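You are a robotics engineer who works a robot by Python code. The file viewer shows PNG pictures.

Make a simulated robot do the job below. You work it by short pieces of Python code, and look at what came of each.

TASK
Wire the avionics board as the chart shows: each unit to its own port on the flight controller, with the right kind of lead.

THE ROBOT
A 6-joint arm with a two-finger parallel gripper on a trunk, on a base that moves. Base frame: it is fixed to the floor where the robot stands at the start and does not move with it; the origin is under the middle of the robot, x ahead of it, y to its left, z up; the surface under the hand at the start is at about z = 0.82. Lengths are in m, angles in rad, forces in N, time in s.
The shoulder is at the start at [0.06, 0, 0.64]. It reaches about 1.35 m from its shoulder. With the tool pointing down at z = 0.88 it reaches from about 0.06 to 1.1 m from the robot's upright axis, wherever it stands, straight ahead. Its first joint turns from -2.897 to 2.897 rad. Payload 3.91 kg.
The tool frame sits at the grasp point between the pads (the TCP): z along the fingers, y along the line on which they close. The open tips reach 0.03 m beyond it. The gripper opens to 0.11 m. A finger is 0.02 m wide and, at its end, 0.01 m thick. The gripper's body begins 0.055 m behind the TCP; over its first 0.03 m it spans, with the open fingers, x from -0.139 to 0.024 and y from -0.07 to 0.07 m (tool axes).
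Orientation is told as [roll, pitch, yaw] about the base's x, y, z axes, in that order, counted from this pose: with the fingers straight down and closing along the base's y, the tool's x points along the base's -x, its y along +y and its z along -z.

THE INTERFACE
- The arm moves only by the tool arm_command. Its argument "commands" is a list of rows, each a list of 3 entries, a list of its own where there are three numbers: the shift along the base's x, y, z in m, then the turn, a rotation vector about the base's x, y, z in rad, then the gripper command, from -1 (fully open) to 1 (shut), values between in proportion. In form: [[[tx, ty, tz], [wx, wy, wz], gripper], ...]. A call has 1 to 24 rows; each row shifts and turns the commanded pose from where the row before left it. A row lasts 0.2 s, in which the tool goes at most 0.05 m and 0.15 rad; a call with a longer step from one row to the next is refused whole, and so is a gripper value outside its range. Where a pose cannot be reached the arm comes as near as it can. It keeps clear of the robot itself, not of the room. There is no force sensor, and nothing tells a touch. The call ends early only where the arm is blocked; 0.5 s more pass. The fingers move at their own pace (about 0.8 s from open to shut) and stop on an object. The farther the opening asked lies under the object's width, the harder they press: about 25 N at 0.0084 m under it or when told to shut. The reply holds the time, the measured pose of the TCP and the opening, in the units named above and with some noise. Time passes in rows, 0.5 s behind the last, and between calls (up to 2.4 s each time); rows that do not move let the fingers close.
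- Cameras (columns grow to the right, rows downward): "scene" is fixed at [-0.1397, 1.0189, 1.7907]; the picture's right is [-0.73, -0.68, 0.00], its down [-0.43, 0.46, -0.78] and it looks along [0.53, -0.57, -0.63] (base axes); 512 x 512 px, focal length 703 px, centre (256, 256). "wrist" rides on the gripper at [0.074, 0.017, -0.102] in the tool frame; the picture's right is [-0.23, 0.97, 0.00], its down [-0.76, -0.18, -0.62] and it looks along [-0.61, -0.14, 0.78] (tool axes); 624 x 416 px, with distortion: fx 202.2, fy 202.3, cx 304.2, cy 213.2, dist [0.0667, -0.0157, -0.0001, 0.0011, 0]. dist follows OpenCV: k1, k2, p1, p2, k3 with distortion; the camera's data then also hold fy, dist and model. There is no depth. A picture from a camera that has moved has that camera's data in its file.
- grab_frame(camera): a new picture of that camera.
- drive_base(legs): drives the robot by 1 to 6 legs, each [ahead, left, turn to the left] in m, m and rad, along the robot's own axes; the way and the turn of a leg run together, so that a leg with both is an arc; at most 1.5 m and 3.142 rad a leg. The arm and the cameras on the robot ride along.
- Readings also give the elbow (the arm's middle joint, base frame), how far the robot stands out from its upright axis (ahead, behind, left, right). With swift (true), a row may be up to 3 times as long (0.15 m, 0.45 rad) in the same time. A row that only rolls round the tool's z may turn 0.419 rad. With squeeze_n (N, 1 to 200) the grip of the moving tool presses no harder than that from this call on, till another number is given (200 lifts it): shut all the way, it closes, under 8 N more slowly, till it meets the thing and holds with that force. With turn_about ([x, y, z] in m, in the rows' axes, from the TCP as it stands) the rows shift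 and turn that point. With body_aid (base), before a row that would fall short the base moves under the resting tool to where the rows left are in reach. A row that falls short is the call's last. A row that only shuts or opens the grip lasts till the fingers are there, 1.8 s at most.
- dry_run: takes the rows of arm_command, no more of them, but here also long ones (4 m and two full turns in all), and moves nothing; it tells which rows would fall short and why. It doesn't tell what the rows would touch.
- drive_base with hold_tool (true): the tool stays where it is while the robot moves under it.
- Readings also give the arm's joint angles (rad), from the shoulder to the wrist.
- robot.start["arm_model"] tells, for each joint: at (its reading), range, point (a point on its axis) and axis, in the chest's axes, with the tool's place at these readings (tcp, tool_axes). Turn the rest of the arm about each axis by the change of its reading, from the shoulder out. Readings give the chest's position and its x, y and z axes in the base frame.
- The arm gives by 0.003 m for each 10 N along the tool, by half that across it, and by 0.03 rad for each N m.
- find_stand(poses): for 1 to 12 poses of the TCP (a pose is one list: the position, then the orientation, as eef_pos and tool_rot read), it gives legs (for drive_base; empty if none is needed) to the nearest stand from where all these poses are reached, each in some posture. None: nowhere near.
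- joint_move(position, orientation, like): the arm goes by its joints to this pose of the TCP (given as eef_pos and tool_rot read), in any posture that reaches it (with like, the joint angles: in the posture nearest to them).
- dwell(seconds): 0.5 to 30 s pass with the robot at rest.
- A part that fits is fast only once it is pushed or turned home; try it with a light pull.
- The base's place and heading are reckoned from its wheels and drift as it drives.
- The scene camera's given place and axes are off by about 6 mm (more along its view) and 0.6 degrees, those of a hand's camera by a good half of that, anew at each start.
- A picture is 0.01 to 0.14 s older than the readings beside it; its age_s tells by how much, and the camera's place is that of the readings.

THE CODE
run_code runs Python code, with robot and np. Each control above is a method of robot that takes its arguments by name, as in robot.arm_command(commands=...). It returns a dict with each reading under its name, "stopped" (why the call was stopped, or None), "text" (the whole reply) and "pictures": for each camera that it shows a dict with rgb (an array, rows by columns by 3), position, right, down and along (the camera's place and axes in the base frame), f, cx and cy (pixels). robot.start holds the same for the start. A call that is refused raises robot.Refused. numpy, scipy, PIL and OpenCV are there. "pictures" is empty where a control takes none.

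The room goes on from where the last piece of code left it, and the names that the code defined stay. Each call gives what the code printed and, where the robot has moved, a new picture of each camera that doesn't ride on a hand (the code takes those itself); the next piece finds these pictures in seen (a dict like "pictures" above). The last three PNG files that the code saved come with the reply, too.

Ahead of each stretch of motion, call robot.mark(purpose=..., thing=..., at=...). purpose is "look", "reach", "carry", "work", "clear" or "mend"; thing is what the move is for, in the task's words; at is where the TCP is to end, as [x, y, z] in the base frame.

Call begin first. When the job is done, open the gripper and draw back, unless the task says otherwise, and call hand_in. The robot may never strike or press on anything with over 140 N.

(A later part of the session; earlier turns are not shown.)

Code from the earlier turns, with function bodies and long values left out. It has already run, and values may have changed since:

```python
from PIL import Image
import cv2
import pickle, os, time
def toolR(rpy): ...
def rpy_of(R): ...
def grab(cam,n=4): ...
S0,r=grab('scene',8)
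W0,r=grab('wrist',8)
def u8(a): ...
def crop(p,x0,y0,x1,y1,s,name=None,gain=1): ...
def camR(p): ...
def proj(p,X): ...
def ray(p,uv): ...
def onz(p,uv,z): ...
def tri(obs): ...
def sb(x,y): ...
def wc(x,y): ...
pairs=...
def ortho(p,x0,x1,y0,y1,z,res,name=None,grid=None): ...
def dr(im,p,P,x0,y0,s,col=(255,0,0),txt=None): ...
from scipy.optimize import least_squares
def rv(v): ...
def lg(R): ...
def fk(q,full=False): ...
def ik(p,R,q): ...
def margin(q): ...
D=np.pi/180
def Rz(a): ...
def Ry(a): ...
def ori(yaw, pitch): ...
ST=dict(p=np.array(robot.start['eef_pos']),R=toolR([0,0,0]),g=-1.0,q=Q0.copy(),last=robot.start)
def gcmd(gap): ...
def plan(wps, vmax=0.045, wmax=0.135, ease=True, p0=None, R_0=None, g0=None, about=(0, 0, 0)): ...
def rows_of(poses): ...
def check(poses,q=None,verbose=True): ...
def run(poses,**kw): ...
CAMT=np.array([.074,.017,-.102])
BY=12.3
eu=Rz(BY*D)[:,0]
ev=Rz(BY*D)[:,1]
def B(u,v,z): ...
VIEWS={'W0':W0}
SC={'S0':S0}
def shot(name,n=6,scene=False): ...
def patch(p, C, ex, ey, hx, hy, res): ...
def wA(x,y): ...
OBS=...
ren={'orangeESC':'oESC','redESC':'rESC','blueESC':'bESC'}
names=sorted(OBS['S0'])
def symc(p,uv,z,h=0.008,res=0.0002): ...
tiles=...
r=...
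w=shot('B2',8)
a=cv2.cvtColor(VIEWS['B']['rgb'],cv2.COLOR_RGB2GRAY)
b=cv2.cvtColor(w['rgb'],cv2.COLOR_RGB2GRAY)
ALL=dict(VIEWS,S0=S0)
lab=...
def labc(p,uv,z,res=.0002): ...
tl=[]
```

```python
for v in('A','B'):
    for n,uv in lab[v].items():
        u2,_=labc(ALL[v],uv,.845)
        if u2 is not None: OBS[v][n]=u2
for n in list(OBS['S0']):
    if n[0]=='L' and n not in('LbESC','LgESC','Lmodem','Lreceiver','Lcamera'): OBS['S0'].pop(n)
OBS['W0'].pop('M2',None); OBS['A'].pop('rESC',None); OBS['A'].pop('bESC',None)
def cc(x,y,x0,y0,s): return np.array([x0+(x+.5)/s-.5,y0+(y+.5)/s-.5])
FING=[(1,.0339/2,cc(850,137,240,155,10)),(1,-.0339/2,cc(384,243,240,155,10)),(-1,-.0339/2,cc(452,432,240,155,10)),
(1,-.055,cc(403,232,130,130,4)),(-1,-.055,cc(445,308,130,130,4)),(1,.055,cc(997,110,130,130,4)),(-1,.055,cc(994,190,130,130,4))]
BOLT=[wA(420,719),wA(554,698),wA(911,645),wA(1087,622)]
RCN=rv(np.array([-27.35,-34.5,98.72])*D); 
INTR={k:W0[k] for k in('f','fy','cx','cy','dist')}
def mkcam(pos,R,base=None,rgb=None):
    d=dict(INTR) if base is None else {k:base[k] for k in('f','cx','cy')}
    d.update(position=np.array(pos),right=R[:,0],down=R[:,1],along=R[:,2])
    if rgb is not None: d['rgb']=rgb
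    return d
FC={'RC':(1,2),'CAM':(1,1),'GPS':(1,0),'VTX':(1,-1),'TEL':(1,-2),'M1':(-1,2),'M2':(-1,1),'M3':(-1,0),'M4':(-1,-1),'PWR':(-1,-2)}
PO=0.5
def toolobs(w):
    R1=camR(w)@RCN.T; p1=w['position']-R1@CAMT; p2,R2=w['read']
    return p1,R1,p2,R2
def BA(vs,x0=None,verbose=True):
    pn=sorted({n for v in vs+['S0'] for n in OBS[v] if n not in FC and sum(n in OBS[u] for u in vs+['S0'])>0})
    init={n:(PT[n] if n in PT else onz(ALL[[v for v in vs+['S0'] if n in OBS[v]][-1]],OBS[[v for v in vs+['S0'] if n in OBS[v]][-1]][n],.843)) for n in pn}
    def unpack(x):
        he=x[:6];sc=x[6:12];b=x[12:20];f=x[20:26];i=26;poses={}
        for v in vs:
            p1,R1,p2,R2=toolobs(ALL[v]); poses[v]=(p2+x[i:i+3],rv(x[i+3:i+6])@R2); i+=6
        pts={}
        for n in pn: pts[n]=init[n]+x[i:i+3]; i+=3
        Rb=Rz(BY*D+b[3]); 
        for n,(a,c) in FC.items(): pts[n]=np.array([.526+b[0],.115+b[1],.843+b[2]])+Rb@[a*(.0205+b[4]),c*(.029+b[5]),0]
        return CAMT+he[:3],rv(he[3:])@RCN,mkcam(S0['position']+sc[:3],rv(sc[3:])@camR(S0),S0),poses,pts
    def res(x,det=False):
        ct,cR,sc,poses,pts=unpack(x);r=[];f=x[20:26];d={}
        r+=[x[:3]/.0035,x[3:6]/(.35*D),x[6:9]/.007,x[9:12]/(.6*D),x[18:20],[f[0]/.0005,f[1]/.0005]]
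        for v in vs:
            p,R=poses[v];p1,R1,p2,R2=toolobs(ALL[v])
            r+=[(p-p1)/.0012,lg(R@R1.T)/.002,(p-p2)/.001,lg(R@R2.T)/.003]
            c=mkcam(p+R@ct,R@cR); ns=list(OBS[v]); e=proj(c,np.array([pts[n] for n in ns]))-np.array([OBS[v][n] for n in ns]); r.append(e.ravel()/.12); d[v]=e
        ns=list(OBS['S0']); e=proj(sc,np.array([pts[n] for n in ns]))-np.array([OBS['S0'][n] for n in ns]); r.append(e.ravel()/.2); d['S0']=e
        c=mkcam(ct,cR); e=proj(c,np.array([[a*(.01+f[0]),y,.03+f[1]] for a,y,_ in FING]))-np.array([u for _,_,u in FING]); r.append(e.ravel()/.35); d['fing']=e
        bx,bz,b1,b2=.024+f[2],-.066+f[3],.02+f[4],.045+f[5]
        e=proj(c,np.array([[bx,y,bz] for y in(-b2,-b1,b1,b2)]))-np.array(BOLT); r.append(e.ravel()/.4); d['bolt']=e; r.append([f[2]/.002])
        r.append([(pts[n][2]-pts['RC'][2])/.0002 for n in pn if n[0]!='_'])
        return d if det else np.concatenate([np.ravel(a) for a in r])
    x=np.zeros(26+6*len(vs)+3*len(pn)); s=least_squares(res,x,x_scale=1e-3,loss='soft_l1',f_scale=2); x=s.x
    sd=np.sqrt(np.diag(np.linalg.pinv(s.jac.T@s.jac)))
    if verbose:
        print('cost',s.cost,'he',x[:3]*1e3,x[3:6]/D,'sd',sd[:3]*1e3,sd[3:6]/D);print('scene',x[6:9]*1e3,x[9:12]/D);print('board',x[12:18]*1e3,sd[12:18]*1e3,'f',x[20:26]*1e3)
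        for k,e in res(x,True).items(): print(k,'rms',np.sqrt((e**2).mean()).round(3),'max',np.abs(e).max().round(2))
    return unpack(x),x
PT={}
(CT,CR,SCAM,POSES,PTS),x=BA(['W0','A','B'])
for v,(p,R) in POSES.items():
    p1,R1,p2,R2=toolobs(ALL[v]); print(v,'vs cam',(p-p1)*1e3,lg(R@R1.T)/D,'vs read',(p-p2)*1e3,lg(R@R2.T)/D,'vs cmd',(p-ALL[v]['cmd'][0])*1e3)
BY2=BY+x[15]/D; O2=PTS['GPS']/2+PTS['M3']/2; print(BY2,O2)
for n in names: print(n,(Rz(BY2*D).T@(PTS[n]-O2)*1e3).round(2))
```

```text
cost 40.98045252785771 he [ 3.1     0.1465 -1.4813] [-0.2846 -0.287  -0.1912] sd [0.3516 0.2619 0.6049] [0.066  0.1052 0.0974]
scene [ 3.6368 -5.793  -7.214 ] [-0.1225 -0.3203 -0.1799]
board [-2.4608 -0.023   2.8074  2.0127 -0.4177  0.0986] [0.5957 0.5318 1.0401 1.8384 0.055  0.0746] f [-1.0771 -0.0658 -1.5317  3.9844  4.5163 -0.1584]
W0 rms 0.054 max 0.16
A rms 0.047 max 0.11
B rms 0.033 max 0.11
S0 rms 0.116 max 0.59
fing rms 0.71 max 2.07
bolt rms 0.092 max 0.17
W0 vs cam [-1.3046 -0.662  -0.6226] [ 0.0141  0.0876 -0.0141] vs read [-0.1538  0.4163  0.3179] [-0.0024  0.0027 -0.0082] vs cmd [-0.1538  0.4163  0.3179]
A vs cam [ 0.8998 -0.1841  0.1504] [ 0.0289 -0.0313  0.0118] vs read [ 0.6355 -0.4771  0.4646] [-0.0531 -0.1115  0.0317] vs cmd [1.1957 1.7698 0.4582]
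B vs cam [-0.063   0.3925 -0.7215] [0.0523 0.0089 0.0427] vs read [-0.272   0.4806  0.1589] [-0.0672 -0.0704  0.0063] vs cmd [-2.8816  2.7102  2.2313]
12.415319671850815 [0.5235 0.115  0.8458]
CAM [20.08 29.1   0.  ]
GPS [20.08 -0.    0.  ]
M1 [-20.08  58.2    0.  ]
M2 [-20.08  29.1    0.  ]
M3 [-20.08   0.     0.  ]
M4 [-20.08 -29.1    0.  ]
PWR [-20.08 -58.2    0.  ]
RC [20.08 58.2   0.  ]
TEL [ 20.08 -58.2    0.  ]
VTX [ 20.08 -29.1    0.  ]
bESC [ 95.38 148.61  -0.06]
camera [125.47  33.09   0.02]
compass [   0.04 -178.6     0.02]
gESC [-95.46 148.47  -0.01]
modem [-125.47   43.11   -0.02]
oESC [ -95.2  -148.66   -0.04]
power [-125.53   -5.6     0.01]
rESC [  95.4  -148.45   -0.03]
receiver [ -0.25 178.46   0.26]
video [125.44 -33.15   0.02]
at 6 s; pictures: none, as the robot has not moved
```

```python
SOCK={n:(a*.020,c*.029) for n,(a,c) in FC.items()}
SOCK.update(bESC=(.095,.148),rESC=(.095,-.148),gESC=(-.095,.148),oESC=(-.095,-.148),camera=(.125,.033),video=(.125,-.033),compass=(0,-.178),receiver=(0,.178),modem=(-.125,.043),power=(-.125,-.0056))
for n in PTS:
    if n[0]=='L': 
        q=Rz(BY2*D).T@(PTS[n]-O2)/1.0035; print(n,q*1e3)
def BA2(vs,verbose=True):
    pn=sorted({n for v in vs+['S0'] for n in OBS[v] if n not in SOCK})
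    def unpack(x):
        he=x[:6];sc=x[6:12];b=x[12:18];i=26;poses={}
        for v in vs:
            p1,R1,p2,R2=toolobs(ALL[v]); poses[v]=(p2+x[i:i+3],rv(x[i+3:i+6])@R2); i+=6
        Rb=rv([b[4],b[5],0])@Rz(12.4*D+b[3]); O=np.array([.5235,.115,.846])+b[:3]; pts={}
        for n in pn: pts[n]=PTS[n]+x[i:i+3]; i+=3
        for n,(a,c) in SOCK.items(): pts[n]=O+Rb@[a,c,0]
        return CAMT+he[:3],rv(he[3:])@RCN,mkcam(S0['position']+sc[:3],rv(sc[3:])@camR(S0),S0),poses,pts,O,Rb
    def res(x,det=False):
        ct,cR,sc,poses,pts,O,Rb=unpack(x);r=[];f=x[20:26];d={}
        r+=[x[:3]/.0035,x[3:6]/(.35*D),x[6:9]/.007,x[9:12]/(.6*D),x[16:18]/.0008,x[18:20]/.0004,[f[0]/.001,f[1]/.0005]]
        for v in vs:
            p,R=poses[v];p1,R1,p2,R2=toolobs(ALL[v])
            r+=[(p-p1)/.001,lg(R@R1.T)/.001,(p-p2)/.0007,lg(R@R2.T)/.002]
            c=mkcam(p+R@ct,R@cR); ns=list(OBS[v]); e=proj(c,np.array([pts[n] for n in ns]))-np.array([OBS[v][n] for n in ns]); r.append(e.ravel()/.1); d[v]=e
        ns=list(OBS['S0']); e=proj(sc,np.array([pts[n] for n in ns]))-np.array([OBS['S0'][n] for n in ns]); r.append(e.ravel()/.15); d['S0']=e
        c=mkcam(ct,cR); e=proj(c,np.array([[a*(.01+f[0]),y+np.sign(y)*x[18],.03+f[1]] for a,y,_ in FING]))-np.array([u for _,_,u in FING]); r.append(e.ravel()/.4); d['fing']=e
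        bx,bz,b1,b2=.024+f[2],-.066+f[3],.02+f[4],.045+f[5]
        e=proj(c,np.array([[bx,y,bz] for y in(-b2,-b1,b1,b2)]))-np.array(BOLT); r.append(e.ravel()/.3); d['bolt']=e; r.append([f[2]/.002])
        r.append([((pts[n]-O)@Rb[:,2])/.0002 for n in pn if n[0]!='_'])
        return d if det else np.concatenate([np.ravel(a) for a in r])
    x=np.zeros(26+6*len(vs)+3*len(pn)); s=least_squares(res,x,x_scale=1e-3,loss='soft_l1',f_scale=2); x=s.x
    sd=np.sqrt(np.diag(np.linalg.pinv(s.jac.T@s.jac)))
    if verbose:
        print('cost',s.cost,'he',x[:3]*1e3,x[3:6]/D,'sd',sd[:3]*1e3,sd[3:6]/D);print('scene',x[6:9]*1e3,x[9:12]/D);print('board',x[12:18]*1e3,sd[12:18]*1e3,'f',x[18]*1e3,x[20:26]*1e3)
        d=res(x,True)
        print({k:(np.sqrt((e**2).mean()).round(3),np.abs(e).max().round(2)) for k,e in d.items()}); print(d['fing'].round(1).tolist())
    return unpack(x),x
(CT,CR,SCAM,POSES,PTS,BO3,BR),x=BA2(['W0','A','B'])
print(CT,BO3)
eu,ev=BR[:,0],BR[:,1]; BY=np.arctan2(eu[1],eu[0])/D; BO=np.r_[BO3[:2],0]; ZT=BO3[2]
def wcam(v): p,R=POSES[v]; return mkcam(p+R@CT,R@CR,rgb=VIEWS[v]['rgb'])
def scam(s): return dict(SCAM,rgb=s['rgb'])
def uvz(P): P=np.asarray(P); return np.stack([(P-BO)@eu,(P-BO)@ev,P[...,2]],-1)
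cS,cW,cA,cB=scam(S0),wcam('W0'),wcam('A'),wcam('B')
for nm,o in {'corner far right':[(cS,sb(645,100)),(cW,wc(474,543))],'corner near right':[(cS,sb(1342,317)),(cB,wA(161,579))],'corner far left':[(cS,sb(24,757)),(cB,wA(1392,553))],
 'chart corner':[(cS,sb(85,541)),(cW,wc(1057,378)),(cA,wA(1377,684))],'spot':[(cS,cc(1283,541,0,0,3)),(cW,wc(30,408))],'spot2':[(cS,sb(203,958)),(cB,wA(1432,280))],'spot3':[(cS,sb(78,918)),(cB,wA(1478,376))],
 'motor top':[(cS,sb(155,680)),(cB,wA(1330,565))],'motor top2':[(cS,sb(1240,290)),(cB,wA(205,620)),(cW,wc(340,22))]}.items():
    X,e=tri(o); print(nm,uvz(X),e)
```

```text
LbESC [ 94.8554 177.0153  -0.0616]
Lcamera [124.9241  66.9732  -0.1095]
LgESC [-95.1048 176.9528  -0.047 ]
Lmodem [-125.0623   76.9388   -0.0099]
LoESC [ -94.8878 -176.9902    0.0052]
Lpower [-124.9871  -42.173    -0.    ]
LrESC [  95.0566 -176.9956   -0.    ]
Lreceiver [ -0.1729 212.0293  -0.0564]
Lvideo [124.9527 -66.9292  -0.    ]
cost 49.2949486887769 he [ 4.0878  0.3335 -3.2536] [-0.2751 -0.2714 -0.1827] sd [0.493  0.2239 0.8672] [0.0478 0.0673 0.0777]
scene [ 6.2221 -8.6106 -8.0091] [-0.1459 -0.2961 -0.2072]
board [-0.6686 -0.1877  2.5994  0.3251 -0.1727  0.3175] [0.4866 0.3972 0.9887 1.3651 0.7127 0.7752] f 0.6684099570378816 [-1.0285 -0.0034 -1.0728  2.6358  4.761   0.2877]
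{'W0': (np.float64(0.042), np.float64(0.14)), 'A': (np.float64(0.078), np.float64(0.3)), 'B': (np.float64(0.041), np.float64(0.12)), 'S0': (np.float64(0.138), np.float64(0.72)), 'fing': (np.float64(0.611), np.float64(1.96)), 'bolt': (np.float64(0.086), np.float64(0.16))}
[[-0.2, 0.3], [0.1, -0.5], [-0.0, -0.2], [0.4, 0.4], [-0.3, -0.5], [-0.2, -0.4], [0.4, 2.0]]
[ 0.0781  0.0173 -0.1053] [0.5228 0.1148 0.8486]
corner far right [ 0.1731 -0.2578  0.8302] [array([0.1, 0.1]), array([0. , 0.1])]
corner near right [-0.1741 -0.2608  0.8282] [array([-0.1,  0.5]), array([-0.8,  0.6])]
corner far left [0.1727 0.26   0.8299] [array([-0.1, -0.1]), array([-0.1, -0.2])]
chart corner [0.2292 0.1378 0.8224] [array([-0.1,  0. ]), array([-1.3,  0.1]), array([2.3, 0.4])]
spot [-0.0632 -0.5128  0.8209] [array([ 0.4, -0. ]), array([0.4, 0.3])]
spot2 [0.0631 0.3039 0.8194] [array([-0.2, -0.2]), array([-0.3, -0.4])]
spot3 [0.1136 0.3107 0.8197] [array([-0.1, -0.2]), array([-0.2, -0.3])]
motor top [0.1359 0.2223 0.857 ] [array([-0.1, -0.1]), array([-0.1, -0.2])]
motor top2 [-0.1375 -0.2222  0.856 ] [array([ 0.4, -0. ]), array([1. , 0.5]), array([ 0.1, -0.6])]
at 6 s; pictures: none, as the robot has not moved
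```

```python
FING=FING[:6]
(CT,CR,SCAM,POSES,PTS,BO3,BR),x=BA2(['W0','A','B'])
eu,ev=BR[:,0],BR[:,1]; BY=np.arctan2(eu[1],eu[0])/D; BO=np.r_[BO3[:2],0]; ZT=BO3[2]; print(CT,BO3)
def intool(c,pose):
    p,R=pose; return mkcam(R.T@(c['position']-p),R.T@camR(c),c if 'dist' not in c else None,c.get('rgb'))
ts={k:intool(scam(SC[s]),POSES[k]) for k,s in(('W0','S0'),('A','A'),('B','B'))}
cop={'A':[cc(*a,190,60,7) for a in[(362,745),(440,768),(445,943),(365,922),(566,712),(572,900)]],
'B':[cc(*a,190,110,7) for a in[(518,610),(572,645),(552,857),(480,805)]],
'W0':[cc(*a,310,0,10) for a in[(272,145),(365,205),(280,505),(158,420)]]}
def boxpts(x):
    cx,cz,a,hx,hy,hz=x; R=Ry(a); 
    return np.array([[cx,0,cz]+R@np.array(s)*1 for s in[(-hx,hy,-hz),(hx,hy,-hz),(hx,hy,hz),(-hx,hy,hz),(hx,-hy,-hz),(hx,-hy,hz),(-hx,-hy,-hz),(-hx,-hy,hz)]])
def f(x): return np.concatenate([(proj(ts[k],boxpts(x)[:len(o)])-np.array(o)).ravel() for k,o in cop.items()])
s=least_squares(f,[-.115,-.085,-.4,.015,.03,.028]); print(s.x,s.x[2]/D,np.abs(s.fun).max()); COP=boxpts(s.x); print(COP)
ED=[(0,1),(1,2),(2,3),(3,0),(4,5),(5,7),(7,6),(6,4),(0,6),(1,4),(2,5),(3,7)]
def camhouse(h=.0125,d0=.002,d1=.024):
    return np.array([CT+CR@np.array([a*h,b*h,-c]) for a,b,c in[(-1,1,d1),(1,1,d1),(1,1,d0),(-1,1,d0),(1,-1,d1),(1,-1,d0),(-1,-1,d1),(-1,-1,d0)]])
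def drawbox(im,c,P,x0,y0,s,col):
    uv=(proj(c,P)-[x0,y0]+.5)*s-.5
    for a,b in ED: cv2.line(im,tuple(int(t) for t in uv[a]),tuple(int(t) for t in uv[b]),col,1,cv2.LINE_AA)
ims=[]
for k in ts:
    c=ts[k]; u=proj(c,np.array([-.02,0,-.06])); x0,y0=int(u[0])-62,max(int(u[1])-50,0)
    im=crop(c,x0,y0,x0+124,y0+104,6,None,1.5).copy(); drawbox(im,c,COP,x0,y0,6,(255,255,0)); drawbox(im,c,camhouse(),x0,y0,6,(255,0,0)); ims.append(im)
ims.append(ims[0]*0)
Image.fromarray(np.vstack([np.hstack(ims[:2]),np.hstack(ims[2:])])).save('a.png'); print(camhouse())
```

```text
cost 40.87490179084127 he [ 4.1692  0.2519 -2.9732] [-0.2659 -0.2716 -0.2283] sd [0.4989 0.2313 0.8731] [0.0477 0.0673 0.0774]
scene [ 5.3925 -9.1576 -8.2391] [-0.1456 -0.294  -0.1642]
board [-0.857  -0.2416  2.3402  1.0912 -0.1591  0.3247] [0.4884 0.4042 0.9962 1.3574 0.7121 0.7761] f 0.6419077916729847 [-0.8243 -0.013  -0.8833  2.8247  4.7041  0.1858]
{'W0': (np.float64(0.042), np.float64(0.14)), 'A': (np.float64(0.079), np.float64(0.3)), 'B': (np.float64(0.041), np.float64(0.12)), 'S0': (np.float64(0.138), np.float64(0.72)), 'fing': (np.float64(0.272), np.float64(0.54)), 'bolt': (np.float64(0.081), np.float64(0.13))}
[[-0.1, 0.3], [0.1, -0.5], [0.1, 0.3], [0.3, 0.4], [-0.2, -0.1], [-0.0, -0.3]]
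[ 0.0782  0.0173 -0.105 ] [0.5226 0.1148 0.8483]
[-0.128  -0.0811 -0.3474  0.0153  0.0306  0.0341] -19.90663821457891 5.330710581720098
[[-0.1308  0.0306 -0.1184]
 [-0.1019  0.0306 -0.108 ]
 [-0.1251  0.0306 -0.0439]
 [-0.154   0.0306 -0.0543]
 [-0.1019 -0.0306 -0.108 ]
 [-0.1251 -0.0306 -0.0439]
 [-0.1308 -0.0306 -0.1184]
 [-0.154  -0.0306 -0.0543]]
[[ 0.0861  0.0061 -0.1315]
 [ 0.0805  0.0305 -0.1316]
 [ 0.0671  0.0275 -0.1144]
 [ 0.0727  0.0031 -0.1143]
 [ 0.0995  0.0349 -0.1159]
 [ 0.0861  0.0319 -0.0988]
 [ 0.1051  0.0105 -0.1158]
 [ 0.0917  0.0075 -0.0987]]
at 6 s; pictures: a.png
```

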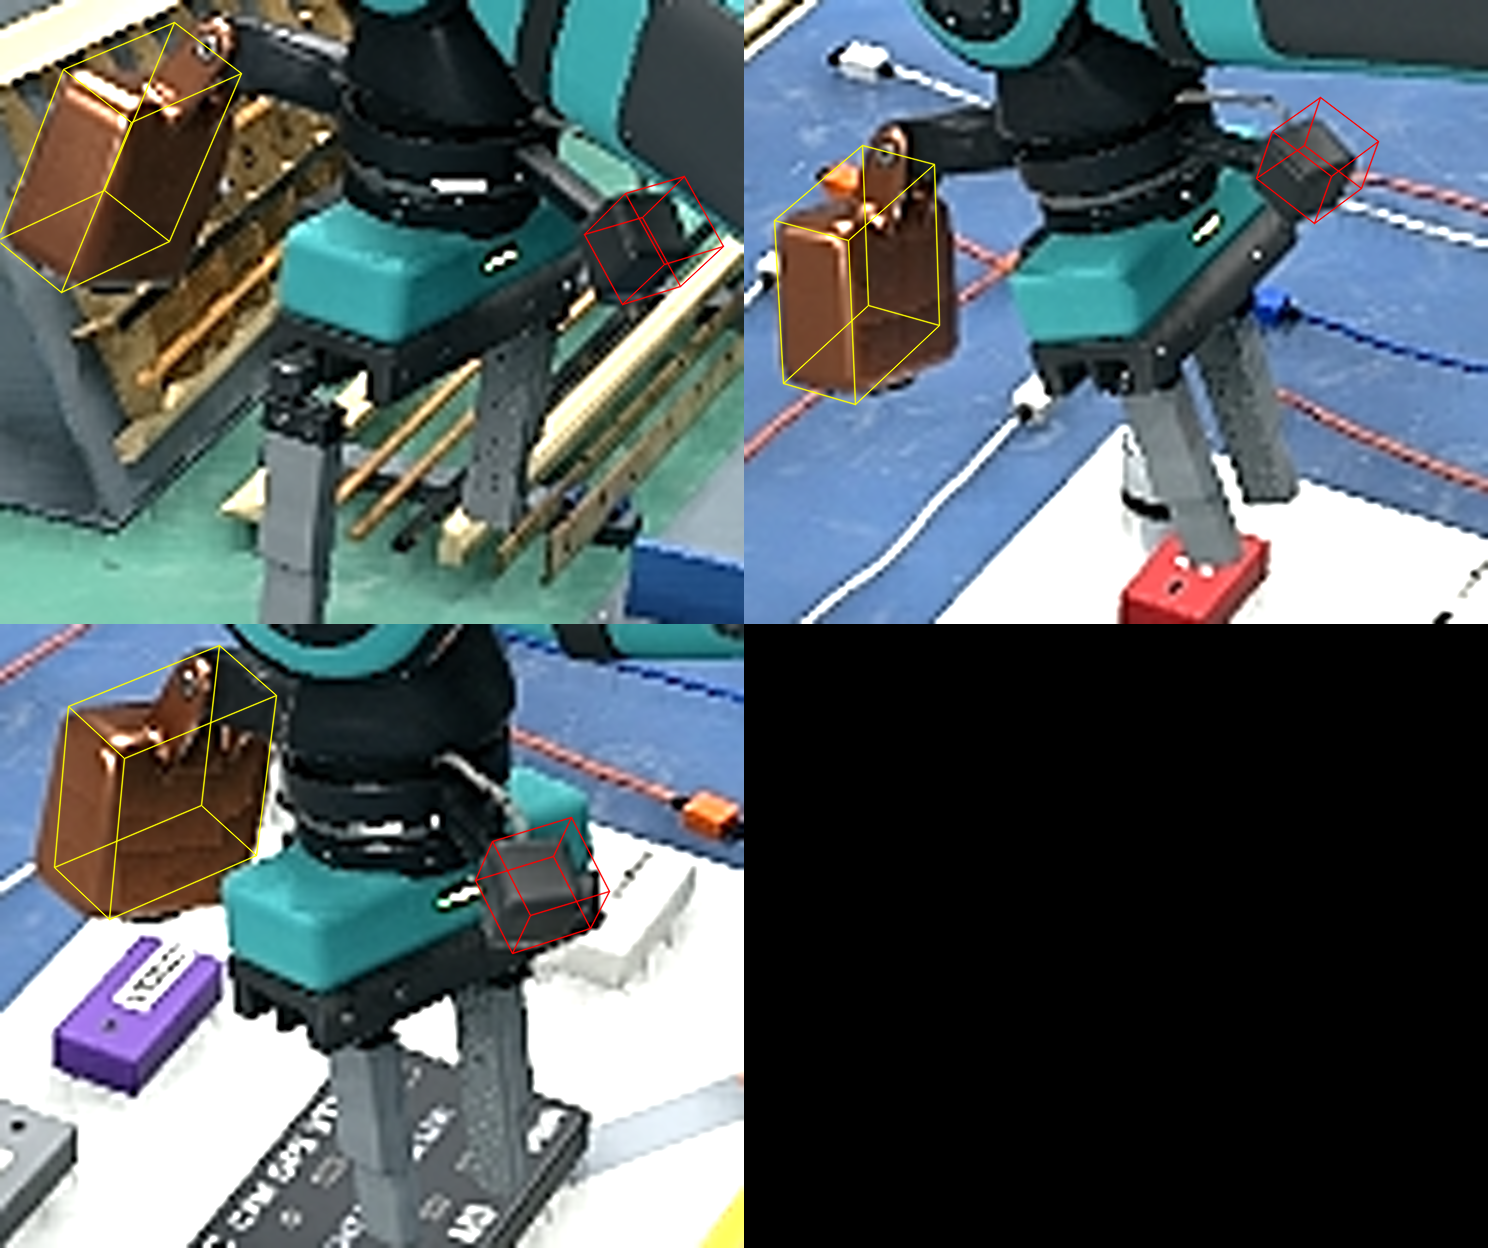

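```python
for i,nm in enumerate(['top-outer','top-inner','bot-inner','bot-outer']):
    print(nm,*tri([(ts[k],cop[k][i]) for k in cop]))
print('bolt',*tri([(ts['W0'],cc(497,108,310,0,10)),(ts['A'],cc(490,662,190,60,7)),(ts['B'],cc(663,573,190,110,7))]))
print('led',*tri([(ts['W0'],cc(985,465,310,0,10)),(ts['A'],cc(860,748,190,60,7)),(ts['B'],cc(975,830,190,110,7))]))
ims=[]
for k in ts:
    c=ts[k]; u=proj(c,np.array([-.115,0,-.085])); x0,y0=int(u[0])-30,max(int(u[1])-32,0)
    a=c['rgb']; a=255*(a/255)**.6
    ims.append(crop(a,x0,y0,x0+60,y0+64,8)); print(k,x0,y0,c['position'])
ims2=[]
for k in ts:
    c=ts[k]; u=proj(c,np.array([.07,0.017,-.11])); x0,y0=int(u[0])-20,max(int(u[1])-20,0)
    a=c['rgb']; a=255*(a/255)**.5
    ims2.append(crop(a,x0,y0,x0+40,y0+40,12)); print(k,x0,y0)
Image.fromarray(np.vstack([np.hstack(ims),np.hstack(ims2)])).save('a.png')
```

```text
top-outer [-0.1243  0.0356 -0.1207] [array([ 0.2, -0.7]), array([-0. ,  0.2]), array([-0.5,  0.5])]
top-inner [-0.102   0.0336 -0.1129] [array([-0.9, -2. ]), array([0.5, 1.5]), array([-0.3,  0.9])]
bot-inner [-0.1091  0.047  -0.056 ] [array([ 1.3, -0. ]), array([-0.4, -0.5]), array([-1., -0.])]
bot-outer [-0.1356  0.0508 -0.0665] [array([0.4, 0.2]), array([-0.3, -0.9]), array([-0.1,  0.5])]
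bolt [-0.088   0.0109 -0.1316] [array([-0. , -0.3]), array([-0.2, -0.2]), array([0.1, 0.5])]
led [ 0.0253  0.0029 -0.0876] [array([-0.1, -0. ]), array([0.3, 0.3]), array([-0.2, -0.4])]
W0 319 0 [ 0.6919  1.1544 -0.6109]
A 228 140 [ 0.7992  1.1288 -0.586 ]
B 253 176 [ 0.9356  0.6983 -0.6305]
W0 406 22
A 305 137
B 317 205
at 6 s; pictures: a.png
```

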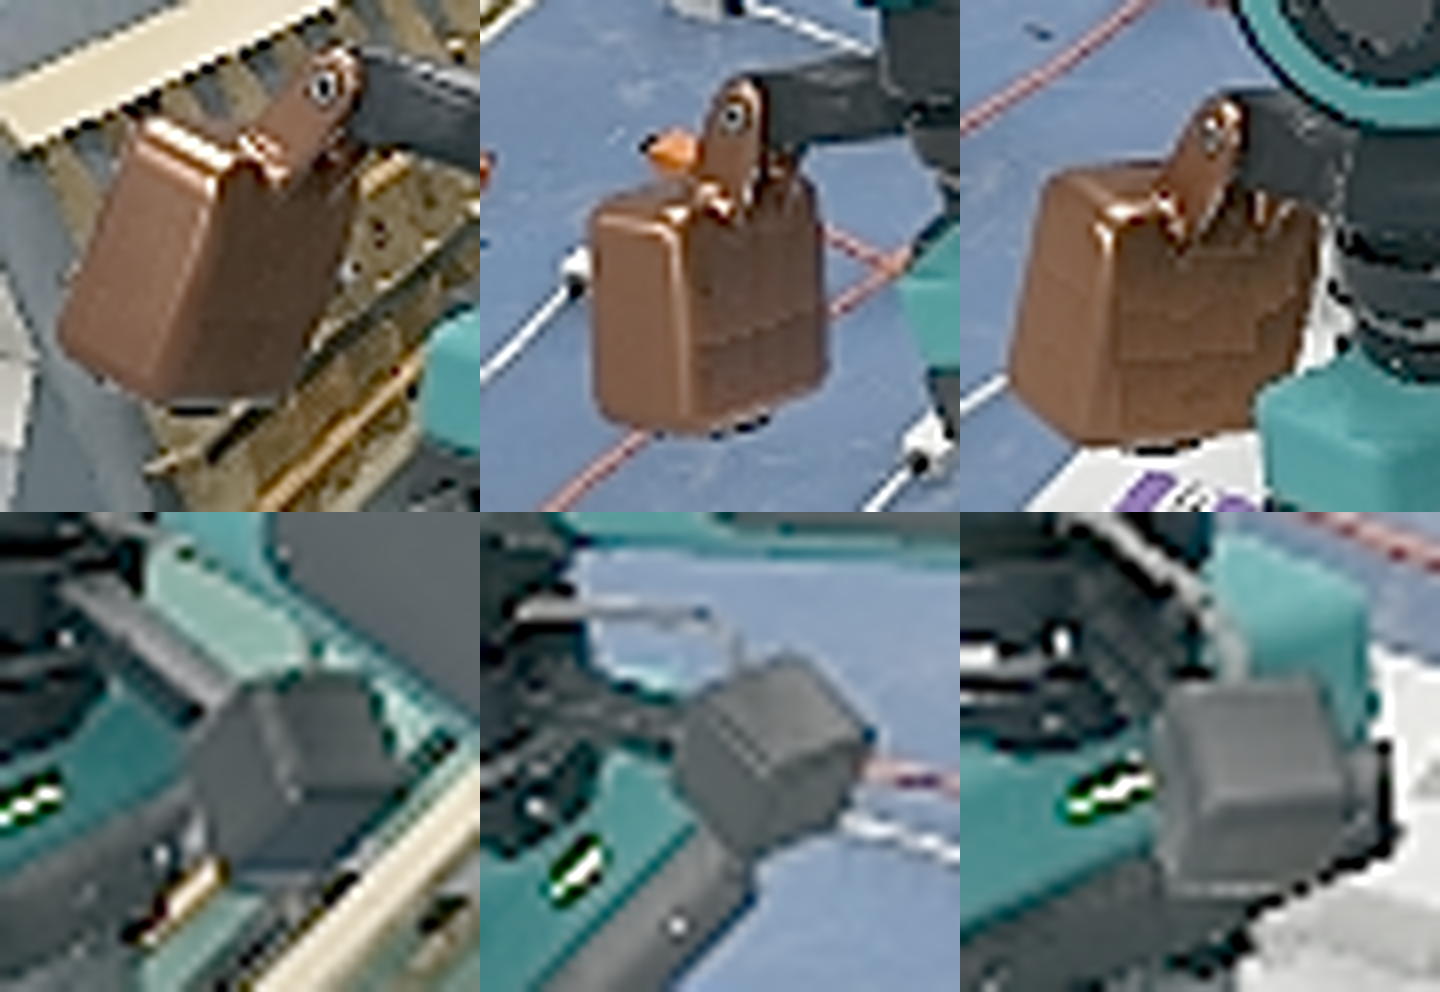

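```python
og={'W0':(406,22,0),'A':(305,137,480),'B':(317,205,960)}
def hp(k,x,y): return cc(x-og[k][2],y-512,og[k][0],og[k][1],12)
for nm,o in {'rear outer +y':[(300,790),(770,775),(1215,810)],'rear outer -y':[(408,780),(874,738),(1342,800)],'front outer +y':[(225,865),(745,865),(1195,893)],'rear inner +y':[(250,685),(705,700),(1185,692)],'rear inner -y':[(355,672),(800,657),(1310,683)]}.items():
    print(nm,*tri([(ts[k],hp(k,*a)) for k,a in zip(og,o)]))
cS,cW,cA,cB=scam(S0),wcam('W0'),wcam('A'),wcam('B')
ZB=ZT-0.018; Z0=ZT-0.028
def tilec(c,uv,r=18,s=10): 
    x,y=int(uv[0]),int(uv[1]); a=np.pad(c['rgb'],((r,r),(r,r),(0,0))); a=255*(a/255)**.7; return crop(a,x,y,x+2*r,y+2*r,s)
T=[tilec(cA,wA(57,155),22,8),tilec(cA,wA(384,398),22,8),tilec(cA,wA(132,575),22,8),tilec(cA,wA(1272,688),22,8)]
T2=[tilec(cB,wA(1455,338),27,352/54),tilec(cB,wA(152,731),22,8),tilec(cW,wc(107,238),22,8),tilec(cW,wc(975,403),22,8)]
Image.fromarray(np.vstack([np.hstack(T),np.hstack(T2)])).save('a.png')
def top(c,u0,u1,v0,v1,z,res,grid=.05):
    im=u8(patch(c,B((u0+u1)/2,(v0+v1)/2,z),-ev,-eu,(v1-v0)/2,(u1-u0)/2,res)).copy()
    if grid:
        us=np.arange(np.ceil(u0/grid),u1/grid)*grid; vs=np.arange(np.ceil(v0/grid),v1/grid)*grid
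        for u in us:
            cv2.putText(im,'%d'%round(u*1e3),(2,int((u1-u)/res)+4),0,.4,(255,255,0),1)
            for v in vs: cv2.drawMarker(im,(int(round((v1-v)/res)),int(round((u1-u)/res))),(0,255,0),0,4,1)
        for v in vs: cv2.putText(im,'%d'%round(v*1e3),(int((v1-v)/res)-12,11),0,.4,(255,255,0),1)
    return im
Image.fromarray(top(cS,-.26,.48,-.66,.70,Z0+.005,.0009)).save('b.png')
Image.fromarray(top(cW,-.1,.48,-.6,.35,Z0+.005,.0007)).save('c.png')
```

```text
rear outer +y [ 0.0874  0.0318 -0.1148] [array([-0.2,  0.3]), array([ 0.2, -0.2]), array([-0.1, -0.2])]
rear outer -y [ 0.0981  0.0173 -0.114 ] [array([0.1, 0.9]), array([-0.4, -0.5]), array([ 0.1, -0.2])]
front outer +y [ 0.0745  0.027  -0.0971] [array([-0.1,  0.8]), array([ 0.3, -0.1]), array([-0.3, -0.9])]
rear inner +y [ 0.0725  0.0229 -0.125 ] [array([0.3, 0.1]), array([-0.4,  0. ]), array([0.1, 0. ])]
rear inner -y [ 0.0825  0.0083 -0.1246] [array([0.6, 0.6]), array([-0.6,  0.1]), array([ 0.1, -0.4])]
at 6 s; pictures: a.png, b.png, c.png
```

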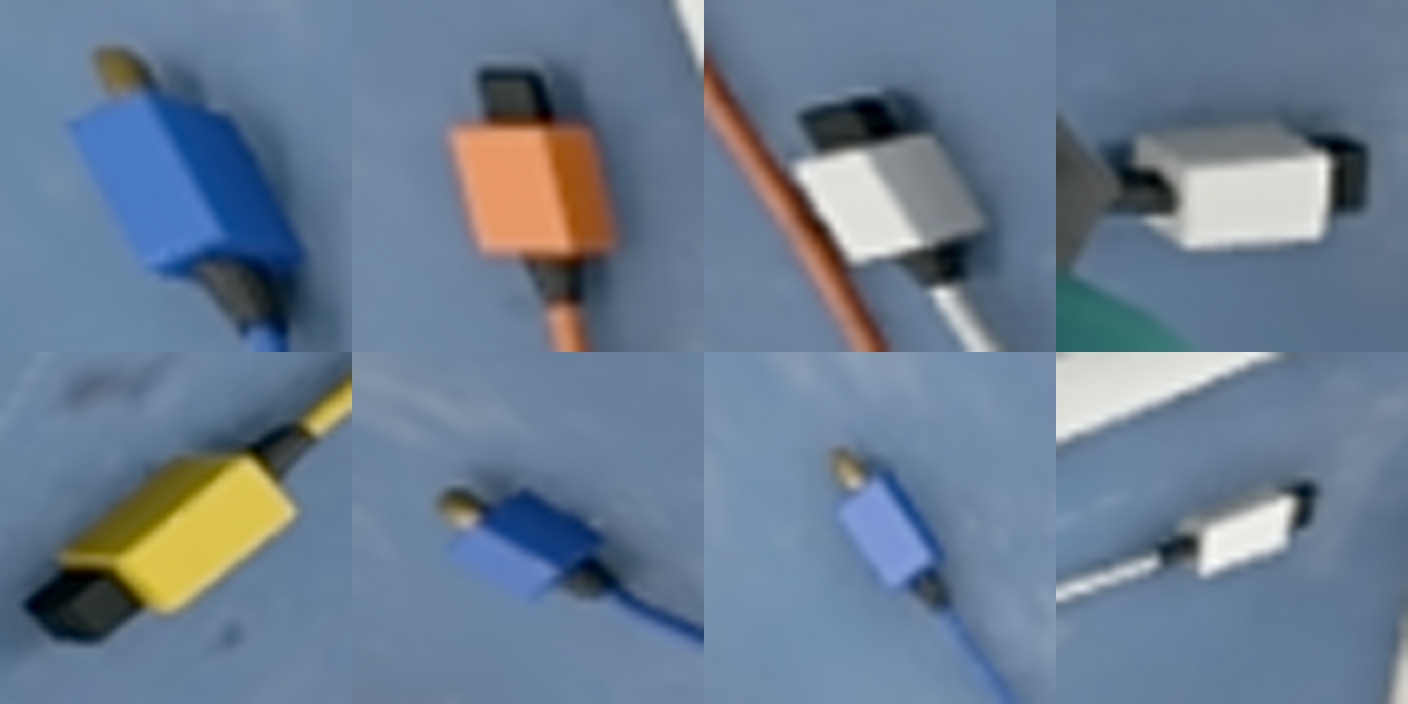

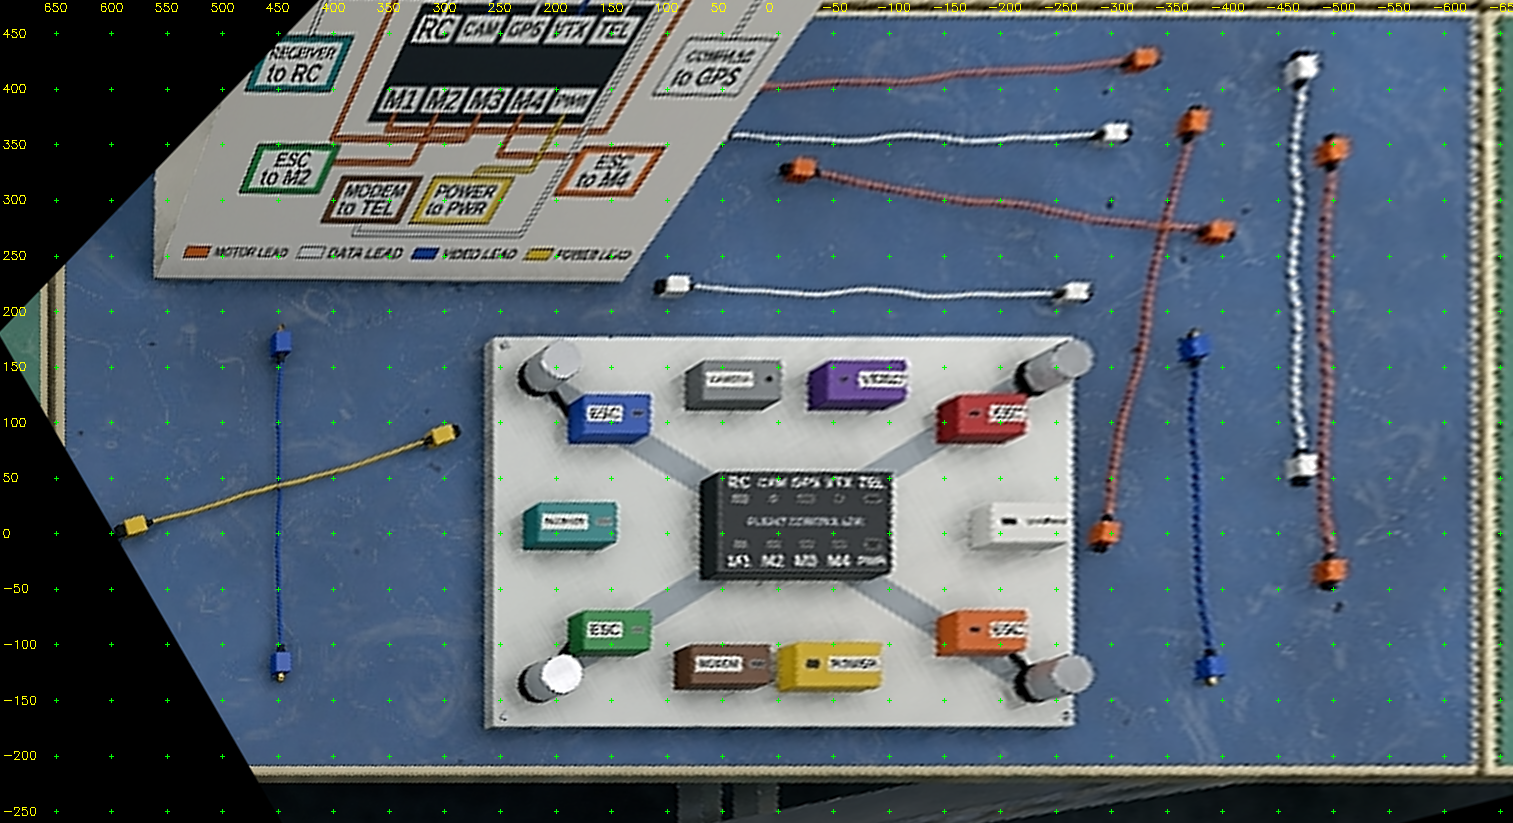

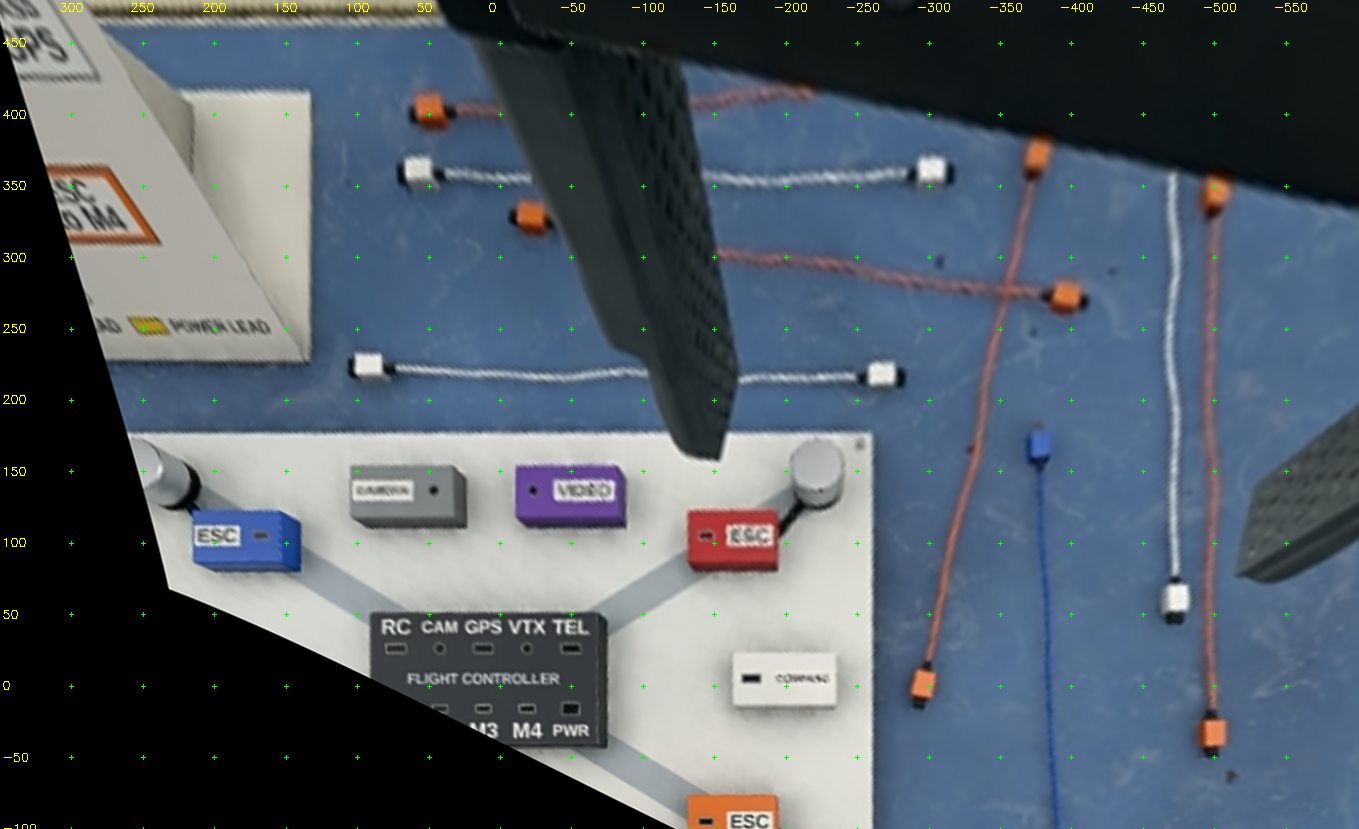

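```python
import scipy.ndimage as ndi
def box_(R,c,h,lab):
    N=np.vstack([R.T,-R.T]); d=N@c+np.r_[h,h]; return (N,d,[lab+str(i) for i in range(6)])
def cone_(R,c,x0,x1,r0,r1,lab,n=12,grp=3):
    a=(np.arange(n)+.5)*2*np.pi/n; k=(r1-r0)/(x1-x0)
    Nl=np.stack([np.full(n,-k),np.cos(a),np.sin(a)],1); dl=np.full(n,r0-k*x0)*0.99
    Nl=np.vstack([Nl,[1,0,0],[-1,0,0]]); dl=np.r_[dl,x1,-x0]
    N=Nl@R.T; return (N,dl+N@c,[lab+str(i//grp) for i in range(n)]+[lab+'e',lab+'s'])
# plug frame: x toward the nose, y wide, z thin; origin = centre of body
DIM={'o':dict(L=.018,W=.0145,T=.012,nl=.007,nw=.008,nt=.0035,bl=.007,br=.0038,cr=.0018),
     'w':dict(L=.018,W=.016,T=.012,nl=.007,nw=.011,nt=.0045,bl=.007,br=.0038,cr=.0018),
     'b':dict(L=.018,W=.013,T=.012,nl=.007,nw=.0045,nt=.0045,bl=.007,br=.0035,cr=.0013),
     'y':dict(L=.018,W=.015,T=.012,nl=.007,nw=.010,nt=.0065,bl=.007,br=.0038,cr=.0018)}
def plug_solids(k,c,R,d=None,cable=.006):
    d=d or DIM[k]; L=d['L']; S=[box_(R,c,np.array([L,d['W'],d['T']])/2,'B')]
    if k=='b': S.append(cone_(R,c,L/2,L/2+d['nl'],d['nw']/2,d['nw']/2,'N'))
    else: S.append(box_(R,c+R[:,0]*(L+d['nl'])/2,np.array([d['nl'],d['nw'],d['nt']])/2,'N'))
    S.append(cone_(R,c,-L/2-d['bl'],-L/2,d['cr']*1.25,d['br'],'T',grp=12))
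    if cable: S.append(cone_(R,c,-L/2-d['bl']-cable,-L/2-d['bl'],d['cr'],d['cr'],'C',grp=12))
    return S
def cast(o,V,S):
    best=np.full(len(V),np.inf,np.float32); lab=np.zeros(len(V),np.int32); names=['bg']
    for N,d,ls in S:
        den=V@N.T.astype(np.float32); num=(d-N@o).astype(np.float32)
        with np.errstate(divide='ignore',invalid='ignore'): t=num/den
        tin=np.where(den<0,t,-np.inf); tout=np.where(den>0,t,np.inf).min(1); i=tin.argmax(1); te=np.take_along_axis(tin,i[:,None],1)[:,0]
        hit=(te<tout)&(te>0)&(te<best)
        for l in ls:
            if l not in names: names.append(l)
        ids=np.array([names.index(l) for l in ls]); best[hit]=te[hit]; lab[hit]=ids[i[hit]]
    return lab,names
class Win:
    def __init__(s,c,solids,centre,rad=.022,ss=3,sig=.65,grow=3,own='BNT',mask=None):
        u=proj(c,centre); dist=np.linalg.norm(centre-c['position']); cosang=((centre-c['position'])@c['along'])/dist
        r=int(rad/dist*c['f']/cosang**1.5)+3; H,W=c['rgb'].shape[:2]
        s.x0,s.x1,s.y0,s.y1=max(int(u[0])-r,0),min(int(u[0])+r+1,W),max(int(u[1])-r,0),min(int(u[1])+r+1,H)
        s.c=c;s.ss=ss;s.sig=sig;s.img=c['rgb'][s.y0:s.y1,s.x0:s.x1].astype(np.float32);s.h,s.w=s.img.shape[:2]
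        X,Y=np.meshgrid(s.x0-.5+(np.arange(s.w*ss)+.5)/ss,s.y0-.5+(np.arange(s.h*ss)+.5)/ss)
        rng=np.random.default_rng(0); X=X+rng.uniform(-.5,.5,X.shape)/ss;Y=Y+rng.uniform(-.5,.5,X.shape)/ss
        s.V=ray(c,np.stack([X,Y],-1)).reshape(-1,3).astype(np.float32); s.grow=grow; s.own=own; s.user=mask
        yy,xx=np.mgrid[:s.h,:s.w]; s.xx=(xx/s.w-.5).astype(np.float32); s.yy=(yy/s.h-.5).astype(np.float32); s.setmask(solids)
    def cover(s,solids):
        lab,names=cast(s.c['position'],s.V,solids); lab=lab.reshape(s.h*s.ss,s.w*s.ss); out={}
        for i in np.unique(lab):
            a=cv2.resize((lab==i).astype(np.float32),(s.w,s.h),interpolation=cv2.INTER_AREA)
            out[names[i]]=cv2.GaussianBlur(a,(5,5),s.sig)
        return out
    def setmask(s,solids):
        cov=s.cover(solids); m=sum(a for n,a in cov.items() if n[0] in s.own and n!='bg')>.3
        s.m=ndi.binary_dilation(m,iterations=s.grow)
        if s.user is not None: s.m&=s.user[s.y0:s.y1,s.x0:s.x1]
        s.wt=np.ones(s.m.sum(),np.float32)
    def fit(s,solids,upd=False):
        cov=s.cover(solids); cols=[]
        for n,a in cov.items():
            cols.append(a[s.m])
            if n=='bg' or n[0]=='F': cols+=[(a*s.xx)[s.m],(a*s.yy)[s.m]]
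        A=np.stack(cols,1); y=s.img[s.m]; Aw=A*s.wt[:,None]
        co=np.linalg.solve(Aw.T@Aw+.02*np.eye(A.shape[1]),Aw.T@(y*s.wt[:,None])); e=A@co-y
        s.synth=s.img*.35; s.synth[s.m]=A@co
        if upd: n_=np.linalg.norm(e,axis=1); s.wt=(1/np.sqrt(1+(n_/max(22,1.5*np.median(n_)))**2)).astype(np.float32)
        return (e*s.wt[:,None]).ravel()
    def show(s,solids=None,size=300):
        k=size/max(s.h,s.w); a=[u8(255*(np.clip(cv2.resize(i,None,fx=k,fy=k,interpolation=cv2.INTER_CUBIC),0,255)/255)**.7) for i in(s.img,s.synth)]
        if solids is not None:
            h,w=a[0].shape[:2]; X,Y=np.meshgrid(s.x0-.5+(np.arange(w)+.5)/k,s.y0-.5+(np.arange(h)+.5)/k)
            lab,nm=cast(s.c['position'],ray(s.c,np.stack([X,Y],-1)).reshape(-1,3).astype(np.float32),solids); lab=lab.reshape(h,w)
            e=(lab!=np.roll(lab,1,0))|(lab!=np.roll(lab,1,1)); a[1]=a[0].copy(); a[1][e]=(255,0,255)
        o=np.zeros((size+2,2*size+4,3),np.uint8)
        for j,i in enumerate(a): o[:i.shape[0],j*(size+2):j*(size+2)+i.shape[1]]=i
        return o
def solve(model,wins,x0,step,prior=None,iters=10,remask=(2,5)):
    # model(x)-> list of solids per window
    x=np.array(x0,float); step=np.array(step,float); x00=x.copy()
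    def F(x,upd=False):
        r=[w.fit(S,upd)/25 for w,S in zip(wins,model(x))]
        if prior is not None: r.append((x-x00)/prior)
        return np.concatenate(r)
    for it in range(iters):
        if it in remask:
            for w,S in zip(wins,model(x)): w.setmask(S)
        if it>0: F(x,True)
        r=F(x); st=step*(2.5 if it<2 else 1)
        J=np.stack([(F(x+np.eye(len(x))[i]*st[i])-F(x-np.eye(len(x))[i]*st[i]))/2 for i in range(len(x))],1)
        dx=-np.linalg.solve(J.T@J+1e-3*np.eye(len(x)),J.T@r); 
        cs=[(np.sum(F(x+a*dx*st)**2),a) for a in(.5,1,2)]; c,a=min(cs)
        if c<r@r: x=x+a*dx*st
        if it>max(remask+(2,)) and np.abs(dx).max()<.1: break
    r=F(x); sd=np.sqrt(np.diag(np.linalg.inv(J.T@J+1e-6*np.eye(len(x)))))*st
    return x,np.sqrt(np.mean(r**2))*25,sd
def sheet(ims,n,name):
    ims=list(ims)
    while len(ims)%n: ims.append(ims[0]*0)
    Image.fromarray(np.vstack([np.hstack(ims[i:i+n]) for i in range(0,len(ims),n)])).save(name)
keys=['L','W','T','nl','nw','nt','bl','br']
def fitdim(k,u,v,ang,cams):
    def model(x):
        d=dict(DIM[k]); d.update(zip(keys,x[3:11]))
        return [plug_solids(k,B(x[0],x[1],Z0+d['T']/2)+ (0 if i==0 else eu*x[9+2*i]+ev*x[10+2*i]),BR@Rz(x[2]),d) for i in range(len(cams))]
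    x0=np.r_[u,v,ang*D,[DIM[k][q] for q in keys],np.zeros(2*len(cams)-2)]
    wins=[Win(c,S,B(u,v,Z0+.006)) for c,S in zip(cams,model(x0))]
    x,e,sd=solve(model,wins,x0,np.r_[.0003,.0003,.03,[.0004]*8,[.0003]*(2*len(cams)-2)],np.r_[.01,.01,.3,[.002]*8,[.001]*(2*len(cams)-2)],iters=12)
    print(k,'uv',(x[:2]*1e3).round(1),round(x[2]/D,1),dict(zip(keys,(x[3:11]*1e3).round(2).tolist())),(x[11:]*1e3).round(1),'rms',round(e,1))
    return [w.show(S,180) for w,S in zip(wins,model(x))]
t=time.time(); ims=[]
ims+=fitdim('o',0.001,-.296,168,[cA,cW]); print(time.time()-t)
ims+=fitdim('o',-0.033,-.498,180,[cW,cB])
ims+=fitdim('b',-0.120,-.389,183,[cA,cW,cB])
ims+=fitdim('w',0.062,-.472,180,[cA,cW])
ims+=fitdim('w',0.222,.092,88,[cA,cW])
ims+=fitdim('y',0.087,.304,-73,[cB,cS])
sheet(ims,4,'a.png')
```

```text
o uv [   1.  -294.2] 167.4 {'L': 17.7, 'W': 13.88, 'T': 8.77, 'nl': 7.72, 'nw': 8.14, 'nt': 2.69, 'bl': 8.07, 'br': 3.62} [-0.4 -1. ] rms 6.4
7.83147668838501
o uv [ -33.5 -497.7] 181.1 {'L': 18.19, 'W': 14.33, 'T': 8.54, 'nl': 6.74, 'nw': 6.52, 'nt': 6.9, 'bl': 7.65, 'br': 4.58} [-0.1  2.3] rms 6.7
b uv [-118.1 -388.9] 185.7 {'L': 17.67, 'W': 13.3, 'T': 9.23, 'nl': 7.44, 'nw': 4.46, 'nt': 4.5, 'bl': 8.51, 'br': 4.61} [-1.2 -2.1 -1.   1.9] rms 6.1
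w uv [  60.8 -471.1] 179.2 {'L': 17.44, 'W': 14.32, 'T': 8.29, 'nl': 8.2, 'nw': 10.81, 'nt': 3.32, 'bl': 7.63, 'br': 3.27} [ 0.1 -1. ] rms 7.4
w uv [223.  91.] 87.8 {'L': 18.9, 'W': 13.98, 'T': 7.76, 'nl': 4.36, 'nw': 11.96, 'nt': 10.22, 'bl': 5.46, 'br': 3.32} [ 0.1 -0.1] rms 6.3
y uv [ 87.3 301.4] -71.8 {'L': 17.77, 'W': 13.75, 'T': 8.7, 'nl': 7.25, 'nw': 9.7, 'nt': 5.95, 'bl': 8.6, 'br': 3.46} [0.5 2.7] rms 7.0
at 6 s; pictures: a.png
```

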